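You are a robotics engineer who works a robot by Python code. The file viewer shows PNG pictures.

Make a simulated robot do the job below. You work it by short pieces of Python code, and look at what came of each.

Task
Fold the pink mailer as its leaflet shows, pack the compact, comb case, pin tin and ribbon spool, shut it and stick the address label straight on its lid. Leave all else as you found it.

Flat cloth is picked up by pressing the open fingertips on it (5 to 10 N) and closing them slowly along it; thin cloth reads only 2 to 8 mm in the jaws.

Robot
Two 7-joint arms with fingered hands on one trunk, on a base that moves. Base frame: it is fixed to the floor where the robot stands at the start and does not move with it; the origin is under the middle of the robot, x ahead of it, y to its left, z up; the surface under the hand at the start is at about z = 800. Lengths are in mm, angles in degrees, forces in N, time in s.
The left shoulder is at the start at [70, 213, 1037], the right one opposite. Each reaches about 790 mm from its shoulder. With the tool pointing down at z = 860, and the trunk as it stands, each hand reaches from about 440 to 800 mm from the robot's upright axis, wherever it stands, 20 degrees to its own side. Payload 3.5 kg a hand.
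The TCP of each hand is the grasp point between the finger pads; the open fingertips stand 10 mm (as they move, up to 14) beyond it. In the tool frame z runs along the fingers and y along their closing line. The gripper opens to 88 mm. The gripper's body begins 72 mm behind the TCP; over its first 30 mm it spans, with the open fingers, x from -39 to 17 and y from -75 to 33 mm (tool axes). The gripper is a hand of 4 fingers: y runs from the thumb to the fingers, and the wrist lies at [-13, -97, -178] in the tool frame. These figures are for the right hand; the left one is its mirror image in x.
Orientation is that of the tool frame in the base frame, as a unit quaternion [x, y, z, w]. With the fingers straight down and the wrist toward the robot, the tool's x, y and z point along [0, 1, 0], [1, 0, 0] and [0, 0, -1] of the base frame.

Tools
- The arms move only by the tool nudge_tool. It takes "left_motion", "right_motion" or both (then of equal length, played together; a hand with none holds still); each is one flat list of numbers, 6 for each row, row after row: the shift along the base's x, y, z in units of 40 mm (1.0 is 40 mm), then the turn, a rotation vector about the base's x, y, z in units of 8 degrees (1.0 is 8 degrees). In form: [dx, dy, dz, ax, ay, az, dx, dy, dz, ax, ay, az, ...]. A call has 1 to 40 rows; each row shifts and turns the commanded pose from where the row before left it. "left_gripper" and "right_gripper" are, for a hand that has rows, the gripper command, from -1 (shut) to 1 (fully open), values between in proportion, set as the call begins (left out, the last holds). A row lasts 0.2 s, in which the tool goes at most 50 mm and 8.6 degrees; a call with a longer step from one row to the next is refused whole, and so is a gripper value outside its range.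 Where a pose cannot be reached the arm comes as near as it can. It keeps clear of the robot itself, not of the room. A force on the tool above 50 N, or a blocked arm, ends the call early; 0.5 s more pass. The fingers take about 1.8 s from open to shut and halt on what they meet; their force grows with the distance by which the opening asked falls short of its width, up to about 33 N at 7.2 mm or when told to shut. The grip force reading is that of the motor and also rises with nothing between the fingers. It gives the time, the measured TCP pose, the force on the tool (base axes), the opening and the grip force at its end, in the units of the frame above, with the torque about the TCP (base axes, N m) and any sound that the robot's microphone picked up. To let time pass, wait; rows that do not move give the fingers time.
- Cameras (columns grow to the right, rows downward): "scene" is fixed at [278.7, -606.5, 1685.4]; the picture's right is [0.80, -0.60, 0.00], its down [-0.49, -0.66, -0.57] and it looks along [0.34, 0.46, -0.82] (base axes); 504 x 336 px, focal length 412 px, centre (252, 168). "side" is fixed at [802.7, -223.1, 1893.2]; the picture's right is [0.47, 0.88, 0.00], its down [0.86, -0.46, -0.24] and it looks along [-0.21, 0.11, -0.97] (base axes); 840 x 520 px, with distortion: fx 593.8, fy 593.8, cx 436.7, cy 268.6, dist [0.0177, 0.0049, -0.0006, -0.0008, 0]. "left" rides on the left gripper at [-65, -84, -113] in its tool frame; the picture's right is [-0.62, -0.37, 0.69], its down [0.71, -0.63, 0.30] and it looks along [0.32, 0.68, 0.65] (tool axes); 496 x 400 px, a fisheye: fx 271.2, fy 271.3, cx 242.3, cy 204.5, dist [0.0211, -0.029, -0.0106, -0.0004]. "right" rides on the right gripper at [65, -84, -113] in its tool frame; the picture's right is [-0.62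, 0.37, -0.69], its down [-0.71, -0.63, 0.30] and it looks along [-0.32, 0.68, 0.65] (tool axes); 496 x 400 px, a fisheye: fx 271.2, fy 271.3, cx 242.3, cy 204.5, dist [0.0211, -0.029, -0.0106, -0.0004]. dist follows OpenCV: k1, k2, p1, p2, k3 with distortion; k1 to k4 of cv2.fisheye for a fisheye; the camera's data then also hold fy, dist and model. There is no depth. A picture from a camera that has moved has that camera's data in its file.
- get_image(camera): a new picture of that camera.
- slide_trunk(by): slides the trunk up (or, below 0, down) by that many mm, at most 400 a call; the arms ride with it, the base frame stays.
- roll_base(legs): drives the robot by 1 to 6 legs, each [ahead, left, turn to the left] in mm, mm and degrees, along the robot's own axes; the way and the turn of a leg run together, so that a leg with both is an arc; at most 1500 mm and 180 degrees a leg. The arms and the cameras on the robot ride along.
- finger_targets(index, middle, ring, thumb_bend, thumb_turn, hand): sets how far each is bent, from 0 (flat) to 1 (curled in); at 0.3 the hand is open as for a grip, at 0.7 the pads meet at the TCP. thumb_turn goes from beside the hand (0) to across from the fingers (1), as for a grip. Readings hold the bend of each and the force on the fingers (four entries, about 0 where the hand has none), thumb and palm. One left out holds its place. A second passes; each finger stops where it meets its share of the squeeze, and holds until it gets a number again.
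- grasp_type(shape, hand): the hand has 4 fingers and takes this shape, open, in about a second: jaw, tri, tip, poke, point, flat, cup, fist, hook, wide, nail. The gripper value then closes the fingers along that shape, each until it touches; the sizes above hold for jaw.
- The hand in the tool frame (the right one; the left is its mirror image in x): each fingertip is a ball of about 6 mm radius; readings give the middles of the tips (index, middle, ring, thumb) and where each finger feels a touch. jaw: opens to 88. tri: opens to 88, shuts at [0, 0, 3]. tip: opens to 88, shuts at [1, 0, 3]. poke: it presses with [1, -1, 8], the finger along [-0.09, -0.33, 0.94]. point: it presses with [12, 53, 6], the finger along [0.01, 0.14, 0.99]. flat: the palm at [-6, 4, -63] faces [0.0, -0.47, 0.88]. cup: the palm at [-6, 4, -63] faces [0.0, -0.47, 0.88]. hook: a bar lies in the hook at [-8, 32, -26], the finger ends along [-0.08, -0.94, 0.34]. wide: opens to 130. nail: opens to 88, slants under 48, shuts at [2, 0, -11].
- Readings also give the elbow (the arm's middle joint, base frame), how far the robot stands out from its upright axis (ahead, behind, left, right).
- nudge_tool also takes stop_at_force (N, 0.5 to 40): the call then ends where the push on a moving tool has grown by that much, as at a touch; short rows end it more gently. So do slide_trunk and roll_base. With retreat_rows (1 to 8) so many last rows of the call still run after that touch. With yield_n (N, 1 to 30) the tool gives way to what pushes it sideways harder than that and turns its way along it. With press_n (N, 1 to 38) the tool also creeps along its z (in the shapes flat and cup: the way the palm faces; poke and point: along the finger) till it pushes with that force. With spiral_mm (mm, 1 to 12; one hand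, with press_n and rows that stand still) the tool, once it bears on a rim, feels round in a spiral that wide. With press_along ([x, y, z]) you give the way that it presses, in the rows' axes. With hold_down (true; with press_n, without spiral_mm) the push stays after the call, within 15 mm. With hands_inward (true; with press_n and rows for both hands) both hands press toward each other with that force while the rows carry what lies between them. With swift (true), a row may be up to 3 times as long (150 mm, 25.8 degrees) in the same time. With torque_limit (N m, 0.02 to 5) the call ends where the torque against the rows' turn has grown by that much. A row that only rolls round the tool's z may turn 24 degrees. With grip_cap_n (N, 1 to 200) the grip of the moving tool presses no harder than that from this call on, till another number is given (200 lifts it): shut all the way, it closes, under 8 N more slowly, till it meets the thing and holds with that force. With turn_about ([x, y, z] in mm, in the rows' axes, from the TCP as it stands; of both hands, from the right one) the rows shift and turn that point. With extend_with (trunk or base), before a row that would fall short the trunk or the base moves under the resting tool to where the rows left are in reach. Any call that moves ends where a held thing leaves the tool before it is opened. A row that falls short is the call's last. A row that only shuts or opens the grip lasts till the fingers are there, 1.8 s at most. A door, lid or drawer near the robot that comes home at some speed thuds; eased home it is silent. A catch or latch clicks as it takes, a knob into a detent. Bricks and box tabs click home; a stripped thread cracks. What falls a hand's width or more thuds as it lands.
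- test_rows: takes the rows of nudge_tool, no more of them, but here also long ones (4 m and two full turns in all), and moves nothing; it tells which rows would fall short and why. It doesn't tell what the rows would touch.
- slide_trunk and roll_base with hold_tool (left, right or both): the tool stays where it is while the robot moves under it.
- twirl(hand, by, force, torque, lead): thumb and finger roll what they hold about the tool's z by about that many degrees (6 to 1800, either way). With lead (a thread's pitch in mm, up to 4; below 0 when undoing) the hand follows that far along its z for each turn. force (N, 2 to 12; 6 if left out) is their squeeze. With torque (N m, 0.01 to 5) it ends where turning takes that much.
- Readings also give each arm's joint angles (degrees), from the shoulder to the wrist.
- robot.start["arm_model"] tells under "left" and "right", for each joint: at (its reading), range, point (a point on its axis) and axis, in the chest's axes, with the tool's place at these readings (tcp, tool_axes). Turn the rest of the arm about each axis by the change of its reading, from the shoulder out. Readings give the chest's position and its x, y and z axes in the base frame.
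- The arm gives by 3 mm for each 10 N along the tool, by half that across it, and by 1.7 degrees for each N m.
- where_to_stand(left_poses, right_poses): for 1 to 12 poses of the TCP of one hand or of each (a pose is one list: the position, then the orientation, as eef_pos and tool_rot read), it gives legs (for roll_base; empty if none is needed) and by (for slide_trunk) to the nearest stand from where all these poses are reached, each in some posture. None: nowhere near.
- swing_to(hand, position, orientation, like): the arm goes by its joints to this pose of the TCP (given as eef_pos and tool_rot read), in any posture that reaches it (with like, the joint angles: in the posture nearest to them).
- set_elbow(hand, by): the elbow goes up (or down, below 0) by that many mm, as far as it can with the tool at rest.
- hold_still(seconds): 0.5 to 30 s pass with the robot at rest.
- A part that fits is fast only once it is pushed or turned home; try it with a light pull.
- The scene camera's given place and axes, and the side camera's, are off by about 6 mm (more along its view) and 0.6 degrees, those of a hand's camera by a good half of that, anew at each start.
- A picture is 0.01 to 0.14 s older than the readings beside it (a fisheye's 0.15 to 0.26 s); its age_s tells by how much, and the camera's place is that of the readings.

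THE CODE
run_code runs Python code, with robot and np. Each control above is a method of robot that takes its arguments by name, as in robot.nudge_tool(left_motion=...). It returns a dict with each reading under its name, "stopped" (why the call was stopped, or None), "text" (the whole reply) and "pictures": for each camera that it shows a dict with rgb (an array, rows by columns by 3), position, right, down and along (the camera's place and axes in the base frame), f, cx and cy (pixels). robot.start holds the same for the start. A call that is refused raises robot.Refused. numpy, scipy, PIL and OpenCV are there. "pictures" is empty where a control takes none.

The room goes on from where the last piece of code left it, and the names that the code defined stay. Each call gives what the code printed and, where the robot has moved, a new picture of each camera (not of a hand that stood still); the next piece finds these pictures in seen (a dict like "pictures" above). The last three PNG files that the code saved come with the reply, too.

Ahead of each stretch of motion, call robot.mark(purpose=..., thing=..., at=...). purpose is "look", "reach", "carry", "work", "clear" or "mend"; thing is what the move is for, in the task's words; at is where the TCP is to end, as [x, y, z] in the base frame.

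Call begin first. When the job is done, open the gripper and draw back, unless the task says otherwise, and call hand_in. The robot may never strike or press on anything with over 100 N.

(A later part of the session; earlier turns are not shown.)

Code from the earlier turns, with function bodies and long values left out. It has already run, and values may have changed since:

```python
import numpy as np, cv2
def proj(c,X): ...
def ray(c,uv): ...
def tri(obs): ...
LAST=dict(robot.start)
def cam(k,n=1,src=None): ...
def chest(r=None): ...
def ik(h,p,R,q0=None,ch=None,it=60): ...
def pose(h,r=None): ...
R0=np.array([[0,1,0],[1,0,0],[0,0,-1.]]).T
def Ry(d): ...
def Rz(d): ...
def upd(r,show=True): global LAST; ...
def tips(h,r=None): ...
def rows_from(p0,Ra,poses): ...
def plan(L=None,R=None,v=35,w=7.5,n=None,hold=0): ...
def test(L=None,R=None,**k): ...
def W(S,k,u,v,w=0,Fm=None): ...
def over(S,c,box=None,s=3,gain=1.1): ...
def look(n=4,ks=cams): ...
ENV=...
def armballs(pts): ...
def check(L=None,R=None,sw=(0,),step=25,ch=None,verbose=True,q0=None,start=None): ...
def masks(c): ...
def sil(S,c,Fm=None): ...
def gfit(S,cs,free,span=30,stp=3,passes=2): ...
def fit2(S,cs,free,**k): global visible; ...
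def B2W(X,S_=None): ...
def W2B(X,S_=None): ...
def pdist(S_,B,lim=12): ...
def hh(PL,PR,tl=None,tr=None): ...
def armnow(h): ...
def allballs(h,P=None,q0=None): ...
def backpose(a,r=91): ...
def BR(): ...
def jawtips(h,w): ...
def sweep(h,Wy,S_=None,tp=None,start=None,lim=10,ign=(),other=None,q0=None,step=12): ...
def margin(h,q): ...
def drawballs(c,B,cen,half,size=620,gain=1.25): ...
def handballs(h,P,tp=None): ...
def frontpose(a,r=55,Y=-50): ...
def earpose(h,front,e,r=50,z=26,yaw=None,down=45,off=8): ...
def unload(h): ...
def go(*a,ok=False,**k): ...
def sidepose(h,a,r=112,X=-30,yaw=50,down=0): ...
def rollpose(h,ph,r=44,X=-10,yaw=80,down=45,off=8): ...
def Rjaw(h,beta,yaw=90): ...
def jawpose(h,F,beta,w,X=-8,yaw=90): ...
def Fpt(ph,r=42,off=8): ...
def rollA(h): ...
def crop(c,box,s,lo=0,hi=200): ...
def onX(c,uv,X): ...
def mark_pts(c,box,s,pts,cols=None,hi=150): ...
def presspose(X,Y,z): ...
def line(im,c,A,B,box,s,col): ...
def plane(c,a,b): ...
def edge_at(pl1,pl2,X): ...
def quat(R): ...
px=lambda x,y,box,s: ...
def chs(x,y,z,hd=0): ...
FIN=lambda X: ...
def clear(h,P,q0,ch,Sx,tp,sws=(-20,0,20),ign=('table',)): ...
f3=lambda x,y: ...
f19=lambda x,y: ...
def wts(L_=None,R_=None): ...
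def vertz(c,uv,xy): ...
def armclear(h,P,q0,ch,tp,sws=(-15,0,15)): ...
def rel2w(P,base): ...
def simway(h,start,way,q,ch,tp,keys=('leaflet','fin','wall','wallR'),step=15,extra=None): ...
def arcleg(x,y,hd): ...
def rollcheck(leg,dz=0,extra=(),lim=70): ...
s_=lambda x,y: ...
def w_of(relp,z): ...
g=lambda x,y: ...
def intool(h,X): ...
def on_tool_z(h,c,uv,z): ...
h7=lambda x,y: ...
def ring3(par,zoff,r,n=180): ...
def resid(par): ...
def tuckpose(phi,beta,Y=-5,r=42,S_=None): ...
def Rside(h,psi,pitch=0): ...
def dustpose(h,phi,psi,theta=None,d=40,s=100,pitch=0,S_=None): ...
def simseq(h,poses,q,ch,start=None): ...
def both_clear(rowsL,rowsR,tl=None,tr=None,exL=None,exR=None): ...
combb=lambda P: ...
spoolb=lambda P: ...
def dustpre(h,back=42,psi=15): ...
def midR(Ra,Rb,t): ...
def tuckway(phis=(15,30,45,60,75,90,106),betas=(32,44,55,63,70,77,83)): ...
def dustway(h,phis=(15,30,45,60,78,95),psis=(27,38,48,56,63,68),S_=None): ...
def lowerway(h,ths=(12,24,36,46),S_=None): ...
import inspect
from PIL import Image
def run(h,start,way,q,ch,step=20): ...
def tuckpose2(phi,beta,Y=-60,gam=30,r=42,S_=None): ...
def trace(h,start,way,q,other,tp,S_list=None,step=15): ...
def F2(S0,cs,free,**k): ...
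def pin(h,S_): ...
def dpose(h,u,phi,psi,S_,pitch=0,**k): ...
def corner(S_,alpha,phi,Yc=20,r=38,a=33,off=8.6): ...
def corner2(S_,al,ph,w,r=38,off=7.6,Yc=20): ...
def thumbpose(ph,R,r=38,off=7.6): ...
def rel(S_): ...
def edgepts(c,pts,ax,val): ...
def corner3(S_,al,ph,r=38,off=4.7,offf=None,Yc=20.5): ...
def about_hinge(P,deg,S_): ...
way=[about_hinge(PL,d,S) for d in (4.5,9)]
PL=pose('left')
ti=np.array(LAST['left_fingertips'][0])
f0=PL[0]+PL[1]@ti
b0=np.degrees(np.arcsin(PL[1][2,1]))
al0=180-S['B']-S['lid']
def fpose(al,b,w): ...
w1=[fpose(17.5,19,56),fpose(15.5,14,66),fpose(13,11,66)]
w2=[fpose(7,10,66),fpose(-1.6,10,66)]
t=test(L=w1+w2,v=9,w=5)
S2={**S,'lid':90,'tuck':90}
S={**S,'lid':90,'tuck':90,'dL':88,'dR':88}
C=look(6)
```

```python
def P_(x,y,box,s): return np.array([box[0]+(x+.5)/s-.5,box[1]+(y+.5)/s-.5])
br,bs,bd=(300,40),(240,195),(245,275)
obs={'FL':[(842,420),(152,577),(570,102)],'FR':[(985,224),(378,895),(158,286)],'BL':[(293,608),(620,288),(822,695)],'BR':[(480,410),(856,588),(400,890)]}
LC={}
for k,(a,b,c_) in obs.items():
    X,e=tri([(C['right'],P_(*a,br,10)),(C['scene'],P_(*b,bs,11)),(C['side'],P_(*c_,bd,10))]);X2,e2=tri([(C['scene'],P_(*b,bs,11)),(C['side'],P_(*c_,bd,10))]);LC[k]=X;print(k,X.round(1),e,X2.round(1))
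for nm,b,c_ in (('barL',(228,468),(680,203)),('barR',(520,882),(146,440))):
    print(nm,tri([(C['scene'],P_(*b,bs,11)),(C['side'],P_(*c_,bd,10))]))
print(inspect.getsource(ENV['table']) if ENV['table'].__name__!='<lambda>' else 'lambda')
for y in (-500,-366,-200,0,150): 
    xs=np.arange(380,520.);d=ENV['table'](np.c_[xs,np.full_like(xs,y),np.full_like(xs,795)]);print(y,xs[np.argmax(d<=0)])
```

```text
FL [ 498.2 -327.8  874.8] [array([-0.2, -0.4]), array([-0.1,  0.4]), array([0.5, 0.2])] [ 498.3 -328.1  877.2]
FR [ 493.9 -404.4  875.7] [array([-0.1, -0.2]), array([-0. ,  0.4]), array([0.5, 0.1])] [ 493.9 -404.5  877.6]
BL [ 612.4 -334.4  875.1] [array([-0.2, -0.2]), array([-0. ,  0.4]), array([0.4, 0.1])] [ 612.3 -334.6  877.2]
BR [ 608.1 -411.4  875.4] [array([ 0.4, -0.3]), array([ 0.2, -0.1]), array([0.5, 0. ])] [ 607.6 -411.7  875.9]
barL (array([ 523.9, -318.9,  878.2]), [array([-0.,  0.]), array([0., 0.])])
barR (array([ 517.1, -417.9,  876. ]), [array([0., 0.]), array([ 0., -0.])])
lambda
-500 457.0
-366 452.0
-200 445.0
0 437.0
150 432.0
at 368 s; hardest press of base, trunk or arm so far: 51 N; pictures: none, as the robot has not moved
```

```python
Lyaw=np.degrees(np.arctan2(*((LC['BL']+LC['BR']-LC['FL']-LC['FR'])[[1,0]])));Lf=(LC['FL']+LC['FR'])/2;Lf[2]=875.5;print(Lyaw,Lf)
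def Rl(yaw,beta,gam=0): return Rz(yaw+gam)@Ry(-beta)@R0
def labpose(front,yaw,beta,gam=0,d=11,dy=0):
    R=Rl(yaw,beta,gam);return (front+Rz(yaw)@[d,dy,0]-R@np.array([0,0,3.]),R)
qR=np.array(LAST['right_joint angles']);PR=pose('right')
res=[]
for bx,by in ((0,0),(-100,0),(-100,-150),(0,-150),(-180,-150)):
  for dz in (0,150,300):
    for beta,gam in ((62,0),(62,25),(50,0)):
        q=qR.copy()
        for t in np.linspace(0,1,11): ch=chs(2+bx*t,139.2+by*t,1273-dz*t);q,e0,*_=ik('right',*PR,q0=q,ch=ch)
        G=labpose(Lf,Lyaw,beta,gam);pre=(G[0]-[55,0,0],G[1]);Pl=labpose(B2W([-57,-20,84]),S['yaw'],beta,gam)
        q,*a=run('right',PR,[pre,G],q,ch,30);qa=q.round().astype(int).tolist()
        q,*b=run('right',G,[(G[0]+[-20,0,45],G[1]),(Pl[0]+[-10,0,35],Pl[1]),Pl],q,ch,30)
        print((bx,by,dz,beta,gam),round(e0),qa,a[:3],q.round().astype(int).tolist(),b)
```

```text
-3.396292273485579 [ 496.  -366.1  875.5]
(0, 0, 0, 62, 0) 0 [12, 42, 126, 34, -64, -26, -89] [0, 11, 5] [13, 3, 105, 67, -75, -2, -155] [0, 8, 5, array([145., -59., 986.])]
(0, 0, 0, 62, 25) 0 [27, 36, 145, 4, -36, -81, -99] [37, 2, 3] [23, -10, 81, 4, -82, -14, -95] [106, 2, 3, array([ 180.,    5., 1009.])]
(0, 0, 0, 50, 0) 0 [9, 60, 120, 61, -51, -9, -97] [0, 12, 5] [17, 8, 100, 80, -74, 18, -162] [0, 2, 7, array([164., -85., 992.])]
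(0, 0, 150, 62, 0) 0 [-2, 77, 132, 86, -59, -1, -100] [0, 7, 5] [28, 15, 92, 101, -82, 17, -170] [52, 2, 5, array([ 212., -123.,  867.])]
(0, 0, 150, 62, 25) 0 [11, 70, 129, 58, -56, -41, -80] [0, 8, 5] [16, 30, 115, 116, -41, 13, -162] [0, 7, 7, array([ 161., -198.,  869.])]
(0, 0, 150, 50, 0) 0 [-5, 88, 135, 95, -47, 7, -95] [0, 7, 5] [37, 20, 88, 110, -82, 38, -170] [60, 2, 5, array([ 247., -145.,  895.])]
(0, 0, 300, 62, 0) 24 [-13, 111, 136, 105, -67, 17, -85] [57, 2, 4] [60, 27, 84, 125, -82, 47, -170] [87, 2, 3, array([ 311., -182.,  834.])]
(0, 0, 300, 62, 25) 24 [112, 99, 47, 86, -31, -34, -86] [51, 2, 4] [76, 33, 66, 132, -80, 48, -158] [7, 2, 4, array([ 324., -210.,  898.])]
(0, 0, 300, 50, 0) 24 [154, 48, -48, 106, -68, 24, -66] [62, 2, 4] [124, -2, 34, 128, -73, 111, -99] [38, 2, 4, array([ 330.,  -47., 1117.])]
(-100, 0, 0, 62, 0) 0 [33, 28, 145, 9, -36, -49, -111] [20, 2, 3] [31, -21, 100, 4, -71, 0, -117] [67, 2, 4, array([ 114.,   59., 1049.])]
(-100, 0, 0, 62, 25) 0 [46, 33, 145, 4, 1, -81, -131] [166, 2, 3] [35, -7, 66, 4, -69, 1, -85] [106, 2, 3, array([ 128.,  -12., 1029.])]
(-100, 0, 0, 50, 0) 0 [30, 43, 118, 31, -39, -21, -96] [0, 22, 3] [29, 3, 102, 60, -61, 21, -145] [0, 19, 7, array([ 124.,  -60., 1019.])]
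(-100, 0, 150, 62, 0) 0 [22, 63, 129, 69, -40, -7, -103] [0, 16, 3] [39, 10, 97, 85, -74, 28, -163] [0, 2, 7, array([160., -94., 895.])]
(-100, 0, 150, 62, 25) 0 [38, 53, 127, 31, -33, -56, -91] [0, 18, 3] [38, 28, 106, 95, -40, 14, -141] [0, 24, 3, array([ 146., -188.,  912.])]
(-100, 0, 150, 50, 0) 0 [23, 71, 133, 78, -23, 1, -103] [0, 14, 3] [49, 12, 88, 91, -76, 51, -161] [0, 2, 7, array([ 196., -108.,  932.])]
(-100, 0, 300, 62, 0) 0 [20, 81, 145, 90, -25, 5, -99] [0, 2, 3] [64, 15, 89, 102, -82, 54, -170] [24, 2, 3, array([ 235., -122.,  844.])]
(-100, 0, 300, 62, 25) 0 [34, 74, 143, 66, -10, -38, -97] [0, 2, 3] [42, 28, 125, 113, -20, 35, -144] [0, 2, 3, array([ 167., -192.,  783.])]
(-100, 0, 300, 50, 0) 0 [28, 85, 144, 93, -4, 9, -94] [0, 2, 3] [92, 21, 71, 110, -39, 87, -111] [0, 2, 3, array([ 257., -155.,  975.])]
(-100, -150, 0, 62, 0) 0 [25, 33, 113, 46, -59, -8, -109] [0, 15, 2] [53, -21, 19, 30, -42, 83, -77] [100, 2, 2, array([ 173., -109., 1088.])]
(-100, -150, 0, 62, 25) 0 [32, 26, 132, 15, -39, -60, -106] [0, 13, 4] [46, -21, 16, 11, -37, 50, -55] [54, 2, 4, array([ 151., -110., 1065.])]
(-100, -150, 0, 50, 0) 0 [25, 45, 112, 67, -45, 6, -114] [0, 16, 2] [52, -21, 48, 32, -35, 65, -83] [19, 2, 2, array([ 173.,  -98., 1095.])]
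(-100, -150, 150, 62, 0) 0 [22, 57, 123, 92, -48, 12, -124] [0, 10, 5] [50, -21, 76, 42, -75, 46, -141] [0, 2, 7, array([171., -92., 947.])]
(-100, -150, 150, 62, 25) 0 [29, 63, 119, 78, -36, -20, -105] [0, 11, 5] [38, 0, 106, 74, -42, 14, -151] [0, 17, 7, array([ 160., -197.,  896.])]
(-100, -150, 150, 50, 0) 0 [24, 64, 127, 100, -31, 24, -119] [0, 11, 5] [48, -18, 91, 56, -70, 48, -155] [5, 2, 7, array([ 176., -106.,  942.])]
(-100, -150, 300, 62, 0) 0 [22, 69, 144, 112, -28, 28, -122] [0, 2, 5] [62, -18, 90, 67, -82, 53, -170] [32, 2, 3, array([ 214., -107.,  848.])]
(-100, -150, 300, 62, 25) 0 [26, 76, 143, 98, -15, -9, -103] [0, 4, 5] [48, 1, 114, 93, -36, 36, -158] [0, 2, 3, array([ 201., -203.,  785.])]
(-100, -150, 300, 50, 0) 0 [32, 74, 145, 114, -3, 37, -104] [0, 2, 3] [85, -7, 80, 82, -35, 88, -115] [0, 2, 3, array([ 260., -161.,  941.])]
(0, -150, 0, 62, 0) 0 [9, 45, 113, 71, -69, -5, -117] [0, 6, 5] [19, -21, 97, 37, -77, 3, -148] [38, 2, 2, array([ 163.,  -91., 1024.])]
(0, -150, 0, 62, 25) 0 [15, 47, 110, 51, -65, -33, -95] [0, 7, 5] [21, -6, 97, 54, -57, -7, -146] [0, 17, 2, array([ 181., -166., 1004.])]
(0, -150, 0, 50, 0) 0 [10, 55, 113, 86, -58, 8, -121] [0, 7, 5] [36, -21, 60, 38, -77, 54, -131] [9, 2, 7, array([ 216.,  -94., 1049.])]
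(0, -150, 150, 62, 0) 0 [6, 68, 122, 111, -64, 11, -130] [0, 2, 5] [26, -20, 96, 64, -82, 12, -170] [61, 2, 5, array([193., -97., 884.])]
(0, -150, 150, 62, 25) 0 [12, 77, 119, 97, -52, -16, -106] [0, 3, 5] [34, 5, 91, 93, -61, 21, -163] [0, 2, 7, array([ 240., -218.,  879.])]
(0, -150, 150, 50, 0) 0 [7, 77, 125, 118, -52, 25, -125] [0, 2, 5] [35, -15, 91, 73, -82, 36, -170] [74, 2, 5, array([ 232., -118.,  897.])]
(0, -150, 300, 62, 0) 2 [33, 90, 110, 132, -57, 30, -124] [60, 2, 5] [59, -7, 86, 91, -82, 49, -170] [102, 2, 4, array([ 319., -157.,  823.])]
(0, -150, 300, 62, 25) 2 [153, 66, -29, 114, -69, 2, -90] [37, 2, 4] [67, 2, 78, 108, -82, 55, -168] [9, 2, 4, array([ 343., -204.,  853.])]
(0, -150, 300, 50, 0) 2 [150, 46, -30, 133, -72, 44, -92] [74, 2, 5] [93, -8, 74, 102, -26, 109, -99] [37, 2, 4, array([ 361., -156.,  983.])]
(-180, -150, 0, 62, 0) 4 [36, 16, 145, 19, -33, -36, -129] [11, 2, 3] [28, -21, 145, 40, -29, -13, -170] [102, 2, 2, array([  41., -102., 1047.])]
(-180, -150, 0, 62, 25) 4 [45, 22, 145, 4, -2, -63, -138] [43, 2, 3] [56, -21, 3, 16, -16, 52, -28] [49, 2, 3, array([ 106., -116., 1098.])]
(-180, -150, 0, 50, 0) 4 [36, 30, 118, 39, -34, -6, -113] [0, 3, 3] [59, -21, 41, 23, -12, 57, -59] [73, 2, 2, array([ 113., -100., 1118.])]
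(-180, -150, 150, 62, 0) 0 [36, 47, 120, 72, -38, 7, -119] [0, 18, 2] [69, -21, 51, 35, -29, 66, -80] [10, 2, 2, array([ 136.,  -97., 1013.])]
(-180, -150, 150, 62, 25) 0 [44, 48, 116, 53, -28, -29, -104] [0, 18, 2] [49, -7, 104, 48, -36, 7, -133] [0, 16, 2, array([ 117., -160.,  941.])]
(-180, -150, 150, 50, 0) 0 [38, 52, 125, 80, -21, 18, -118] [0, 18, 2] [60, -21, 86, 34, -41, 49, -119] [0, 2, 2, array([120., -91., 988.])]
(-180, -150, 300, 62, 0) 0 [38, 55, 141, 93, -17, 22, -124] [0, 5, 3] [62, -21, 104, 48, -58, 40, -153] [0, 2, 7, array([131., -92., 856.])]
(-180, -150, 300, 62, 25) 0 [45, 60, 138, 77, -1, -15, -110] [0, 6, 3] [58, -1, 114, 72, -25, 28, -141] [0, 7, 3, array([ 150., -194.,  830.])]
(-180, -150, 300, 50, 0) 0 [44, 57, 143, 95, 4, 31, -114] [0, 2, 3] [76, -12, 94, 59, -31, 67, -123] [0, 2, 3, array([ 167., -135.,  908.])]
at 368 s; hardest press of base, trunk or arm so far: 51 N; pictures: none, as the robot has not moved
```

```python
for dz in (0,40,80,120):
    for beta,gam in ((68,0),(75,0),(75,10),(75,20)):
        q=qR.copy()
        for t in np.linspace(0,1,11): ch=chs(2,139.2,1273-dz*t);q,e0,*_=ik('right',*PR,q0=q,ch=ch)
        G=labpose(Lf,Lyaw,beta,gam);pre=(G[0]-[50,0,0],G[1]);Pl=labpose(B2W([-57,-20,88]),S['yaw'],beta-4,gam)
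        q,*a=run('right',PR,[pre,G],q,ch,30);qa=q.round().astype(int).tolist()
        w2_=[(G[0]+[-20,0,45],G[1]),(Pl[0]+[-10,0,35],Pl[1]),Pl,(Pl[0]+[-50,0,0],Pl[1])]
        q,*b=run('right',G,w2_,q,ch,30)
        print((dz,beta,gam),qa,a[:3],q.round().astype(int).tolist(),b)
        if dz==0: print('     ',robot.test_rows(**plan(R=[pre,G]+w2_,v=38))['text'].split('\n')[0][:260])
```

```text
(0, 68, 0) [12, 35, 145, 28, -59, -44, -97] [10, 2, 3] [5, 4, 105, 74, -77, -10, -160] [0, 7, 5, array([107., -66., 979.])]
      right hand would fall short: row 14 (row 14: joint 3 at its end (1 is at the shoulder); short by 8.0 mm and 0.0 degrees; another posture of the arm reaches the last pose; with extend_with the robot looks for a place from which the rows are in reach)
(0, 75, 0) [10, 35, 145, 33, -62, -41, -98] [38, 2, 3] [4, -1, 108, 63, -79, -21, -153] [19, 2, 3, array([105., -43., 980.])]
      right hand would fall short: row 12, 13, 14, 29 (row 12: joint 3 at its end (1 is at the shoulder); short by 12.0 mm and 3.0 degrees; another posture of the arm reaches the last pose; with extend_with the robot looks for a place from which the rows are in reac
(0, 75, 10) [15, 33, 145, 20, -61, -58, -90] [66, 2, 3] [11, 9, 95, 68, -81, -13, -147] [45, 2, 3, array([134., -91., 984.])]
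      right hand would fall short: row 11, 12, 13, 14, 29 (row 11: joint 3 at its end (1 is at the shoulder); short by 12.0 mm and 3.0 degrees; another posture of the arm reaches the last pose; with extend_with the robot looks for a place from which the rows are in 
(0, 75, 20) [19, 33, 145, 13, -55, -72, -89] [97, 2, 3] [16, 16, 90, 72, -76, -13, -141] [65, 2, 3, array([ 152., -129.,  993.])]
      right hand would fall short: row 10, 11, 12, 13, 14, 29 (row 10: joint 3 at its end (1 is at the shoulder); short by 10.0 mm and 2.0 degrees; another posture of the arm reaches the last pose; with extend_with the robot looks for a place from which the rows are
(40, 68, 0) [10, 46, 127, 42, -68, -24, -91] [0, 9, 5] [10, 8, 98, 85, -82, -2, -167] [0, 2, 7, array([127., -86., 942.])]
(40, 75, 0) [14, 34, 145, 26, -68, -45, -90] [8, 2, 3] [8, 5, 101, 77, -82, -12, -162] [0, 2, 5, array([119., -72., 941.])]
(40, 75, 10) [11, 39, 145, 33, -61, -51, -91] [34, 2, 3] [8, 14, 102, 85, -71, -14, -160] [10, 2, 3, array([ 118., -116.,  944.])]
(40, 75, 20) [17, 38, 145, 21, -59, -66, -84] [63, 2, 3] [17, 22, 90, 87, -73, -9, -150] [43, 2, 3, array([ 158., -155.,  961.])]
(80, 68, 0) [6, 57, 127, 61, -66, -15, -96] [0, 9, 5] [12, 11, 97, 93, -82, 0, -170] [19, 2, 7, array([ 138., -101.,  906.])]
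(80, 75, 0) [10, 47, 130, 45, -73, -25, -91] [0, 4, 5] [10, 8, 99, 89, -82, -8, -170] [5, 2, 7, array([128., -89., 903.])]
(80, 75, 10) [16, 39, 144, 26, -70, -52, -80] [0, 3, 3] [15, 17, 92, 95, -79, -5, -165] [0, 2, 5, array([ 151., -134.,  914.])]
(80, 75, 20) [12, 46, 145, 36, -59, -56, -84] [29, 2, 3] [16, 25, 95, 99, -68, -7, -159] [10, 2, 3, array([ 152., -173.,  926.])]
(120, 68, 0) [3, 66, 129, 73, -65, -9, -99] [0, 8, 5] [16, 14, 95, 100, -82, 2, -170] [40, 2, 7, array([ 155., -117.,  872.])]
(120, 75, 0) [5, 58, 130, 63, -71, -16, -96] [0, 5, 5] [13, 11, 97, 95, -82, -7, -170] [27, 2, 7, array([ 143., -102.,  867.])]
(120, 75, 10) [9, 55, 131, 50, -71, -31, -84] [0, 5, 5] [21, 20, 88, 104, -82, 1, -170] [4, 2, 7, array([ 174., -145.,  884.])]
(120, 75, 20) [17, 45, 145, 28, -68, -61, -73] [0, 2, 3] [19, 28, 94, 109, -67, -2, -165] [0, 3, 5, array([ 162., -185.,  894.])]
at 368 s; hardest press of base, trunk or arm so far: 51 N; pictures: scene, side
```

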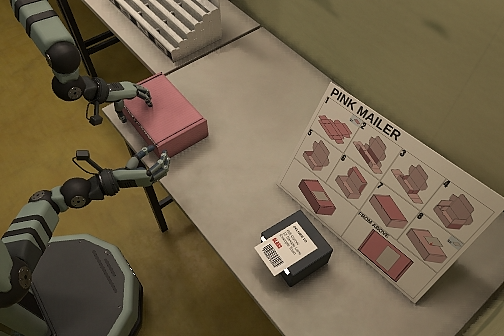

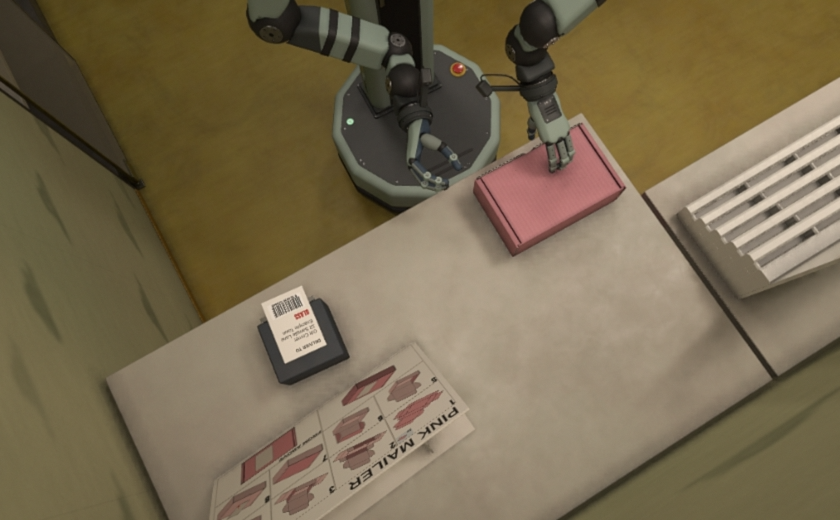

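```python
DZ=85
G=labpose(Lf,Lyaw,75,3);pre=(G[0]-Rz(Lyaw)@[48,0,0],G[1]);preU=(pre[0]+[0,0,DZ],pre[1])
PL=pose('left');RW=BR()@Ry(12)@R0
wl_=[(PL[0]+[0,0,30],PL[1]),(B2W([5,90,125+DZ]),RW)]
sweep('left',wl_,lim=8,ign=('lid',));sweep('right',[preU],tp=jawtips('right',88),lim=15)
t=test(L=wl_,R=[preU],v=38);assert 'every row' in t
robot.mark(purpose='reach',thing='address label',at=G[0].round().tolist())
upd(robot.grasp_type(shape='tri',hand='right'))
print(LAST['right_fingertips'])
go(L=wl_,R=[preU],v=38,lg=40,rg=32)
print(LAST['right_fingertips'])
C=look(4)
S2=dict(S)
for _ in range(2): S2=F2(S2,[C['side'],C['scene']],['x','y','yaw','B','lid'])
Image.fromarray(over(S2,C['side'],s=900)).save('a.png')
Image.fromarray(crop(C['scene'],(100,60,230,180),9,0,200)).save('b.png')
Image.fromarray(over(S2,C['left'],s=3,gain=1.2)).save('c.png')
```

```text
left q [99, 24, 76, 89, 70, 14, -26] {}
right q [2, 54, 128, 53, -80, -22, -88] {}
14 rows: every row is in reach
left fingertips at the last pose, as now bent (base frame): [[585.0, 241.0, 999.0], [586.0, 255.0, 1000.0], [586.0, 269.0, 1003.0], [508.0, 245.0, 1017.0]]
right fingertips at the last pose, as now bent (base frame): [[464.0, -359.0, 976.0], [464.0, -373.0, 976.0], [461.0, -387.0, 977.0], [453.0, -364.0, 941.0]]
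t 368.8 stopped: None
    hardest press of base, trunk or arm so far: 51 N | stops so far: 1
   left [481.2 173.9 872.2] F [0.7 0.2 1.8] w 69.2 ff [0.0, 2.7, 0.0, 0.0, 0.1, 0.1] q [81, 11, 61, 100, 58, 61, -4]
   right [453.5  -6.5 911.6] F [-0.5  0.   0.4] w 85.6 ff [0.0, 0.0, 0.0, 0.1, 0.1, 0.1] q [-3, 20, 120, 93, -72, 3, -73]
[[6.8, 48.2, 1.7], [-6.9, 49.1, 4.0], [-21.1, -5.9, -42.2], [-0.4, -49.9, 1.2]]
t 372.8 stopped: None
    left joints allow a turn about the tool's z of: [120.0, -70.0] | right joints allow a turn about the tool's z of: [110.0, -100.0] | hardest press of base, trunk or arm so far: 51 N | stops so far: 1
   left [ 547.9  244.4 1012.1] F [-0.3 -0.3  0.6] w 39.6 ff [0.0, 0.0, 0.0, 0.1, 0.0, 0.0] q [99, 25, 77, 90, 70, 15, -26]
   right [ 458.2 -363.4  960.5] F [-0.2 -0.4  0.7] w 31.5 ff [0.1, 0.0, 0.0, 0.1, 0.1, 0.1] q [1, 54, 128, 54, -80, -22, -88]
[[6.7, 22.4, 3.7], [-7.0, 22.2, 2.7], [-20.8, -5.8, -46.0], [-1.0, -22.2, 3.3]]
{'x': 541.2, 'y': 154.5, 'yaw': 0.8, 'B': 90.4, 'lid': 90.8} n [573, 570] med 0.37
{'x': 541.2, 'y': 154.5, 'yaw': 0.8, 'B': 90.5, 'lid': 90.8} n [575, 568] med 0.39
at 373 s; hardest press of base, trunk or arm so far: 51 N; pictures: scene, right, left, side, a.png, b.png, c.png
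```

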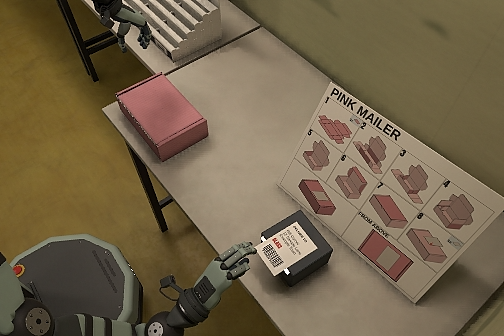

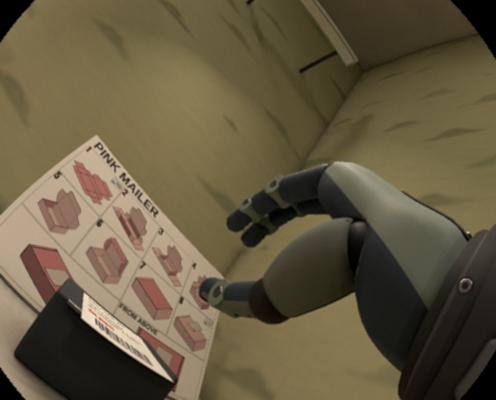

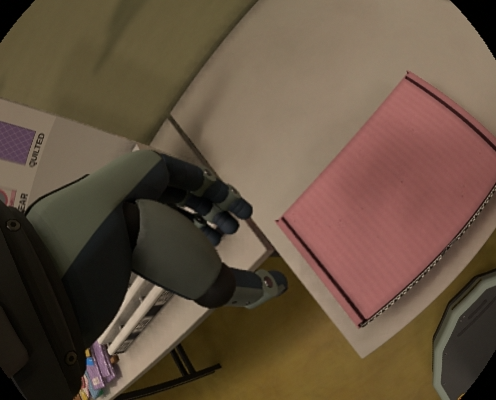

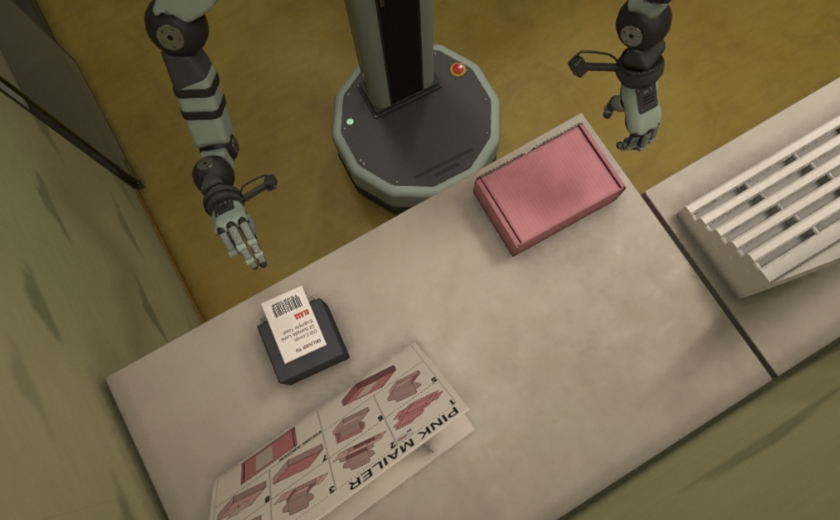

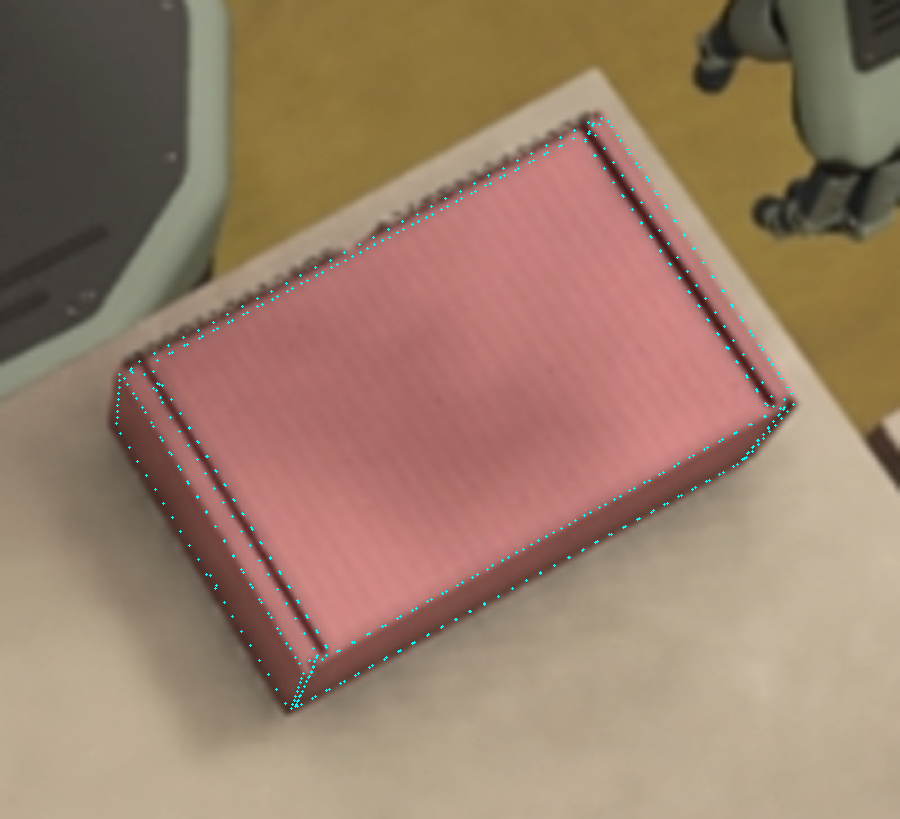

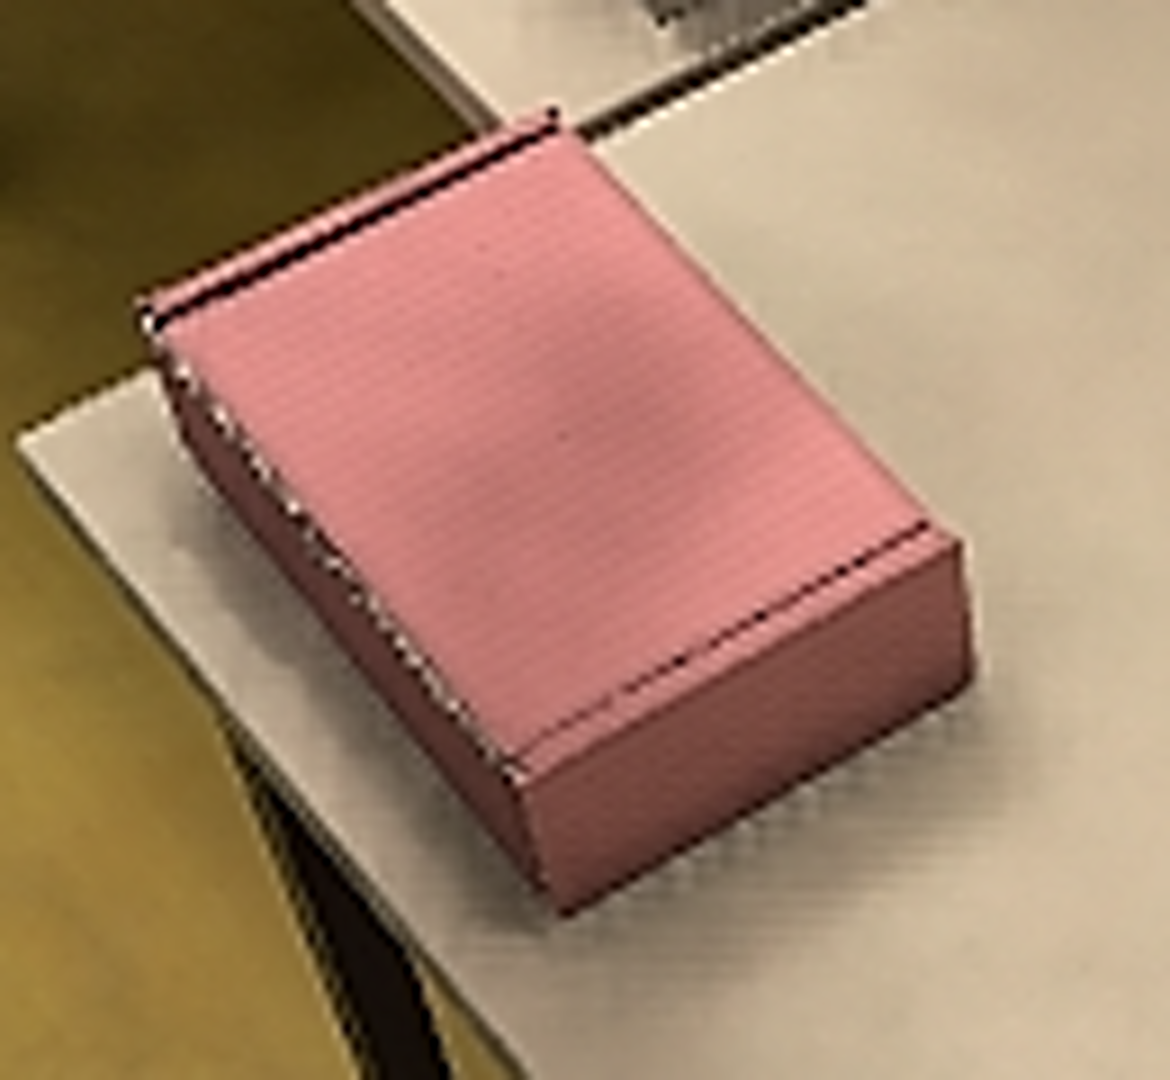

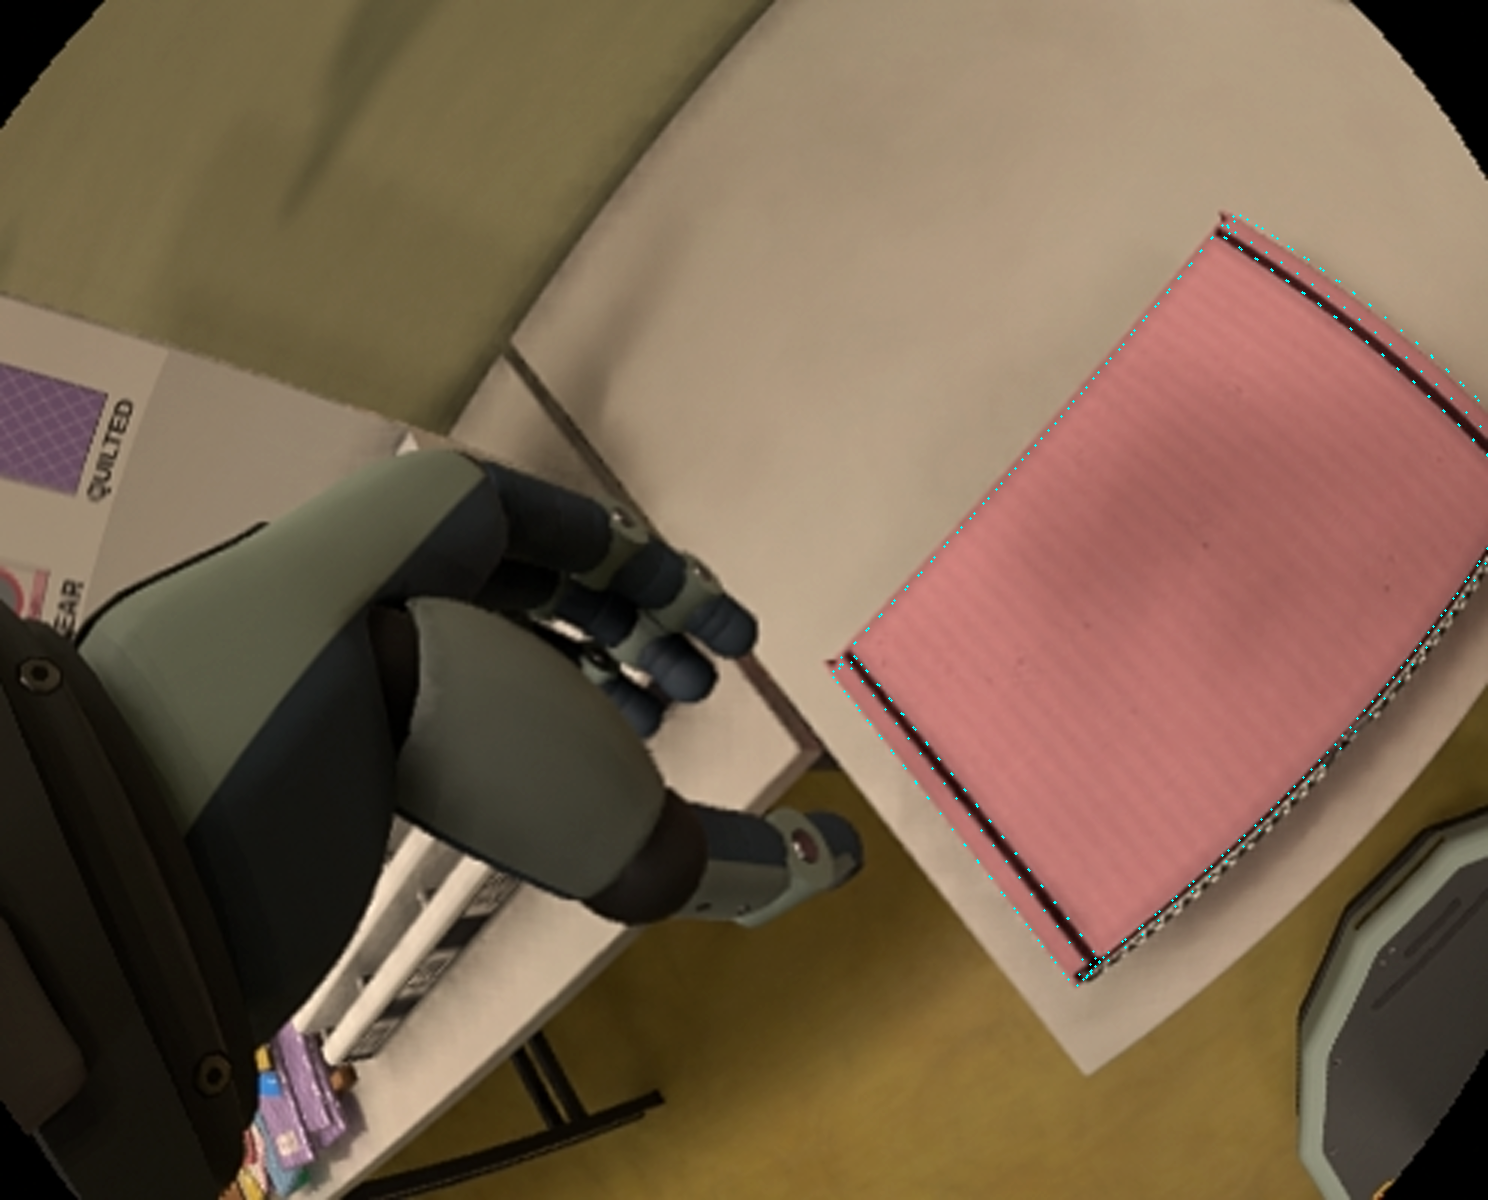

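```python
S=dict(S2)
robot.mark(purpose='reach',thing='address label',at=G[0].round().tolist())
c0=C['right']
upd(robot.slide_trunk(by=-DZ))
C=look(4)
def show_pts(c,box,s,X,hi=230):
    im=crop(c,box,s,0,hi).copy()
    for q in (proj(c,np.array(X))-box[:2]+.5)*s-.5: cv2.circle(im,(int(round(q[0])),int(round(q[1]))),4,(0,255,255),1)
    return im
Image.fromarray(show_pts(c0,(0,260,210,400),7,list(LC.values()))).save('a.png')
Image.fromarray(show_pts(C['right'],(60,130,330,400),5,list(LC.values()))).save('b.png')
print(LAST['chest position'],pose('right')[0],pose('left')[0])
```

```text
t 374.5 stopped: None
    hardest press of base, trunk or arm so far: 51 N | stops so far: 1
   left [546.9 244.9 926.4] F [-0.1 -0.8  0. ] w 39.6 ff [0.0, 0.0, 0.1, 0.0, 0.0, 0.0] q [98, 25, 78, 90, 71, 15, -26]
   right [ 457.4 -362.9  875. ] F [0.2 0.3 0.2] w 31.5 ff [0.1, 0.1, 0.1, 0.1, 0.1, 0.0] q [1, 54, 128, 54, -80, -22, -88]
[3.9, 137.6, 1187.9] [ 457.4 -362.9  875. ] [546.9 244.9 926.4]
at 374 s; hardest press of base, trunk or arm so far: 51 N; pictures: scene, right, left, side, a.png, b.png
```

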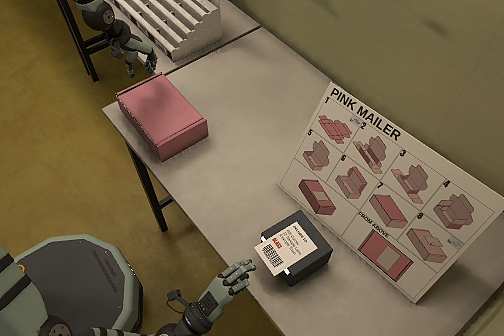

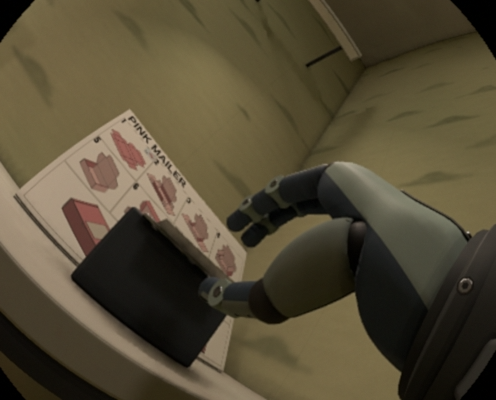

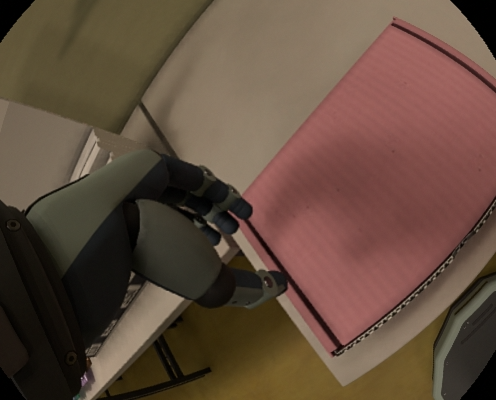

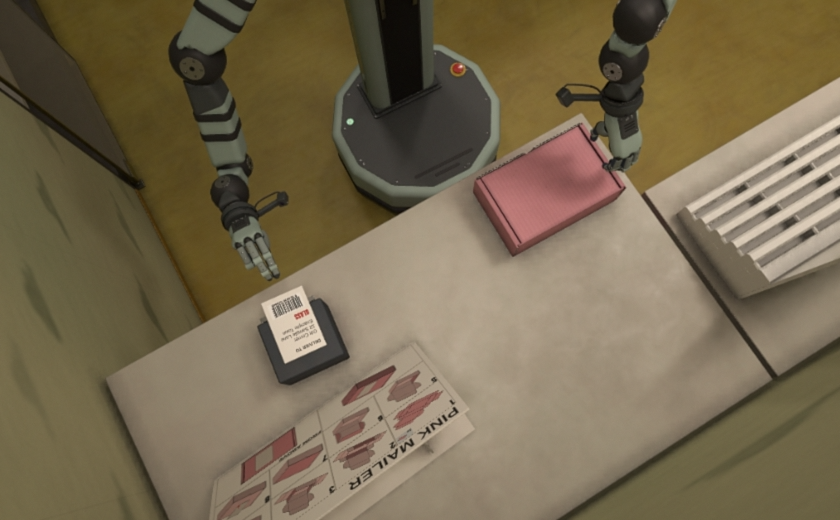

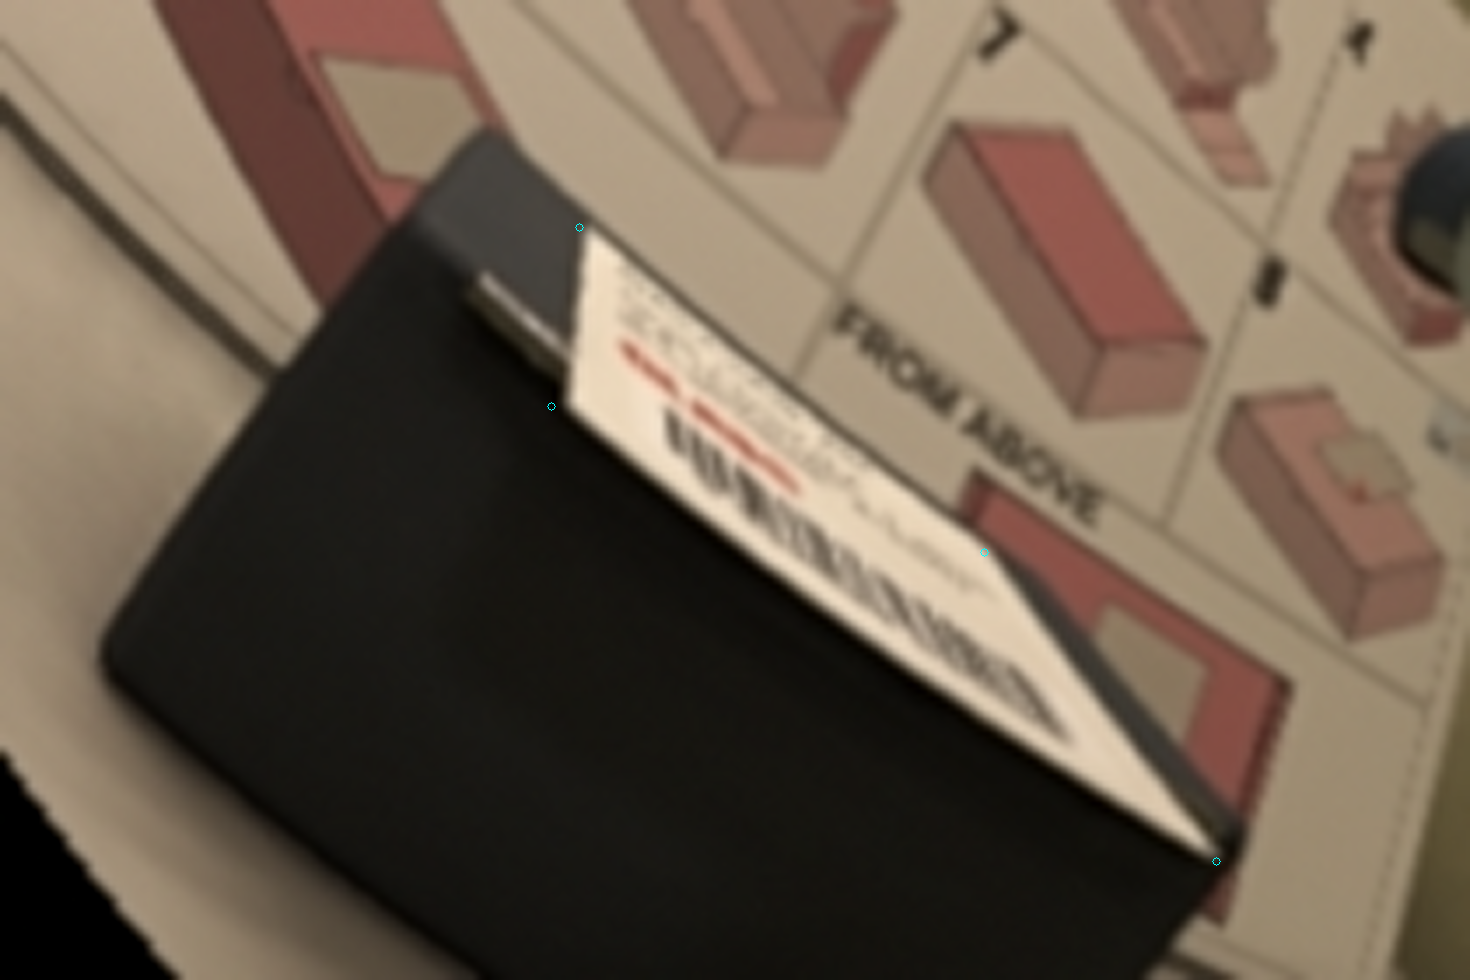

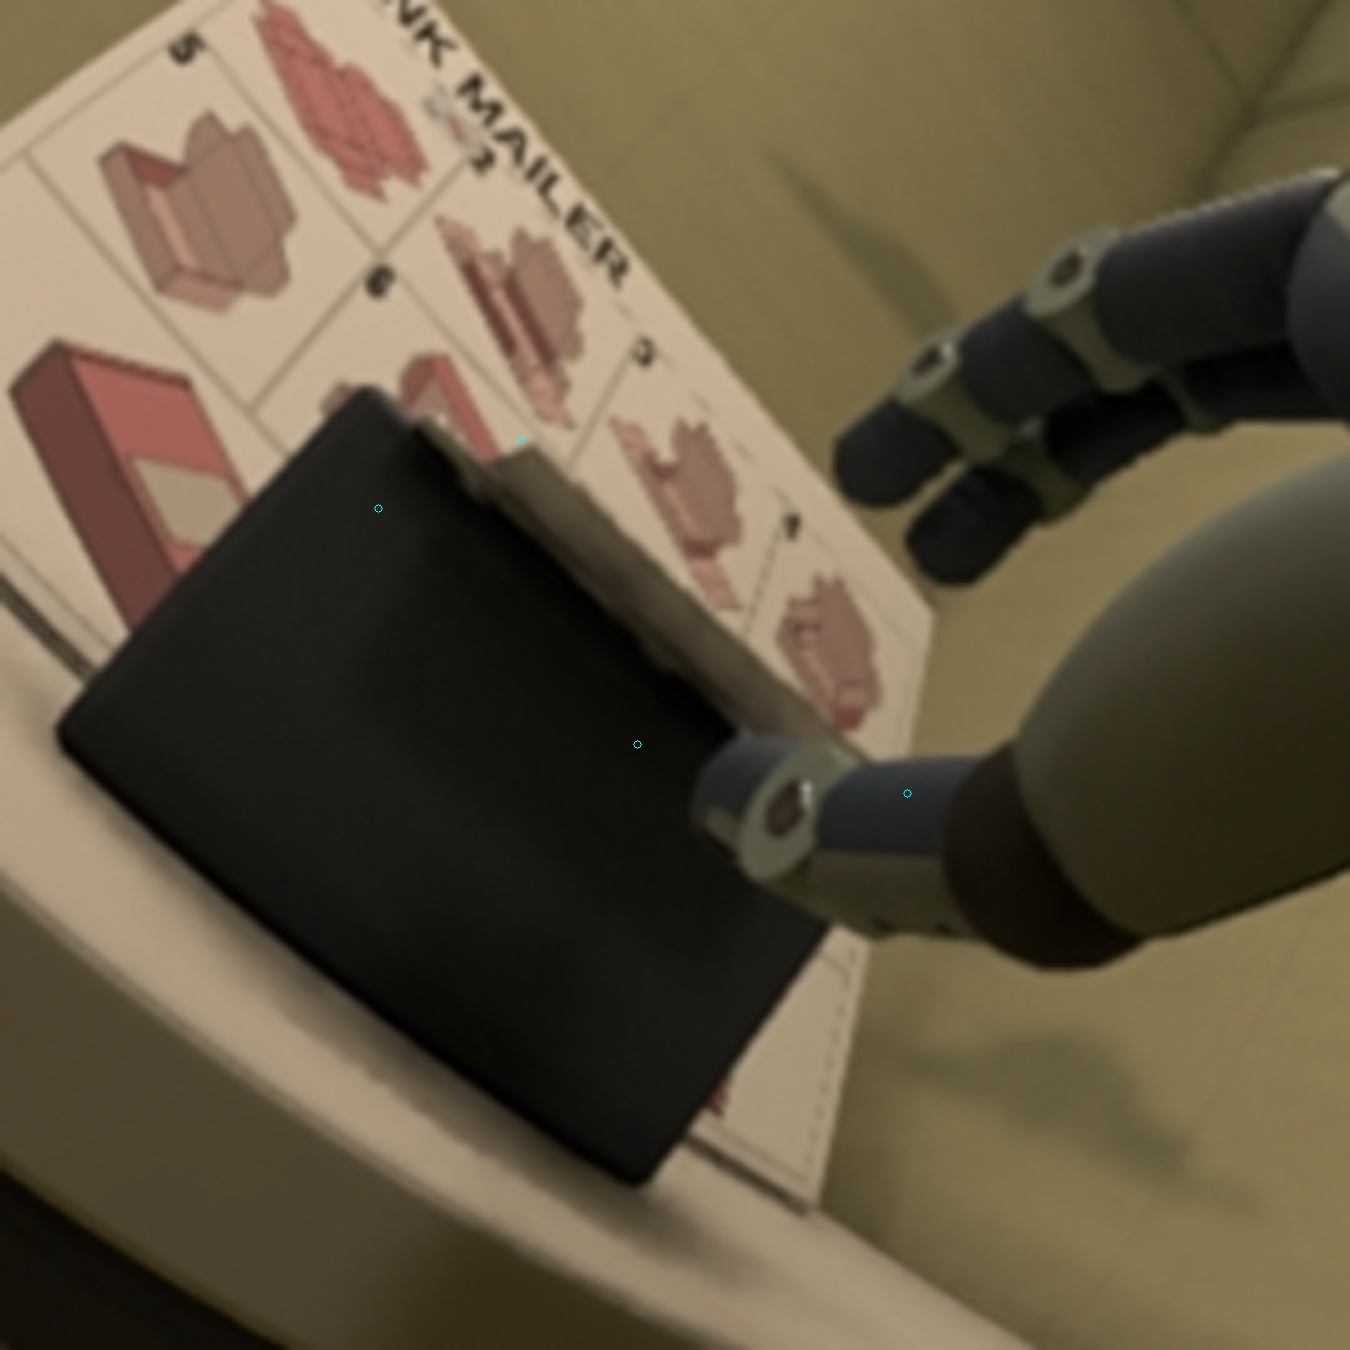

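```python
for gam in (0,3,6,9):
    G=labpose(Lf+[0,0,.3],Lyaw,75,gam,d=11.5);Pl=labpose(B2W([-57,-20,88]),S['yaw'],73,gam)
    w2_=[(G[0]+[-20,0,45],G[1]),(Pl[0]+[-5,0,35],Pl[1]),Pl,(Pl[0]+[-35,0,0],Pl[1])]
    q,*a=run('right',pose('right'),[G],np.array(LAST['right_joint angles']),chest());qa=q.round();q,*b=run('right',G,w2_[:3],q,chest())
    print(gam,qa,a[:3],q.round(),b,robot.test_rows(**plan(R=[G]+w2_,v=30))['text'].split('\n')[0][:300])
```

```text
0 [ 10.  49. 129.  48. -73. -22. -92.] [0, 6, 5] [  18.    7.   98.   81.  -82.   -3. -163.] [3, 2, 7, array([168., -83., 908.])] every row is in reach
3 [ 11.  48. 130.  44. -73. -27. -88.] [0, 6, 5] [  18.   10.   99.   83.  -78.   -4. -163.] [0, 2, 7, array([165., -97., 908.])] every row is in reach
6 [ 12.  46. 132.  38. -73. -34. -84.] [0, 6, 5] [  15.   12.  104.   87.  -71.   -8. -163.] [0, 2, 7, array([ 152., -108.,  905.])] every row is in reach
9 [ 14.  43. 136.  32. -72. -43. -80.] [0, 6, 5] [  17.   15.  102.   88.  -70.   -7. -161.] [0, 5, 7, array([ 161., -121.,  909.])] every row is in reach
at 374 s; hardest press of base, trunk or arm so far: 51 N; pictures: scene, side
```

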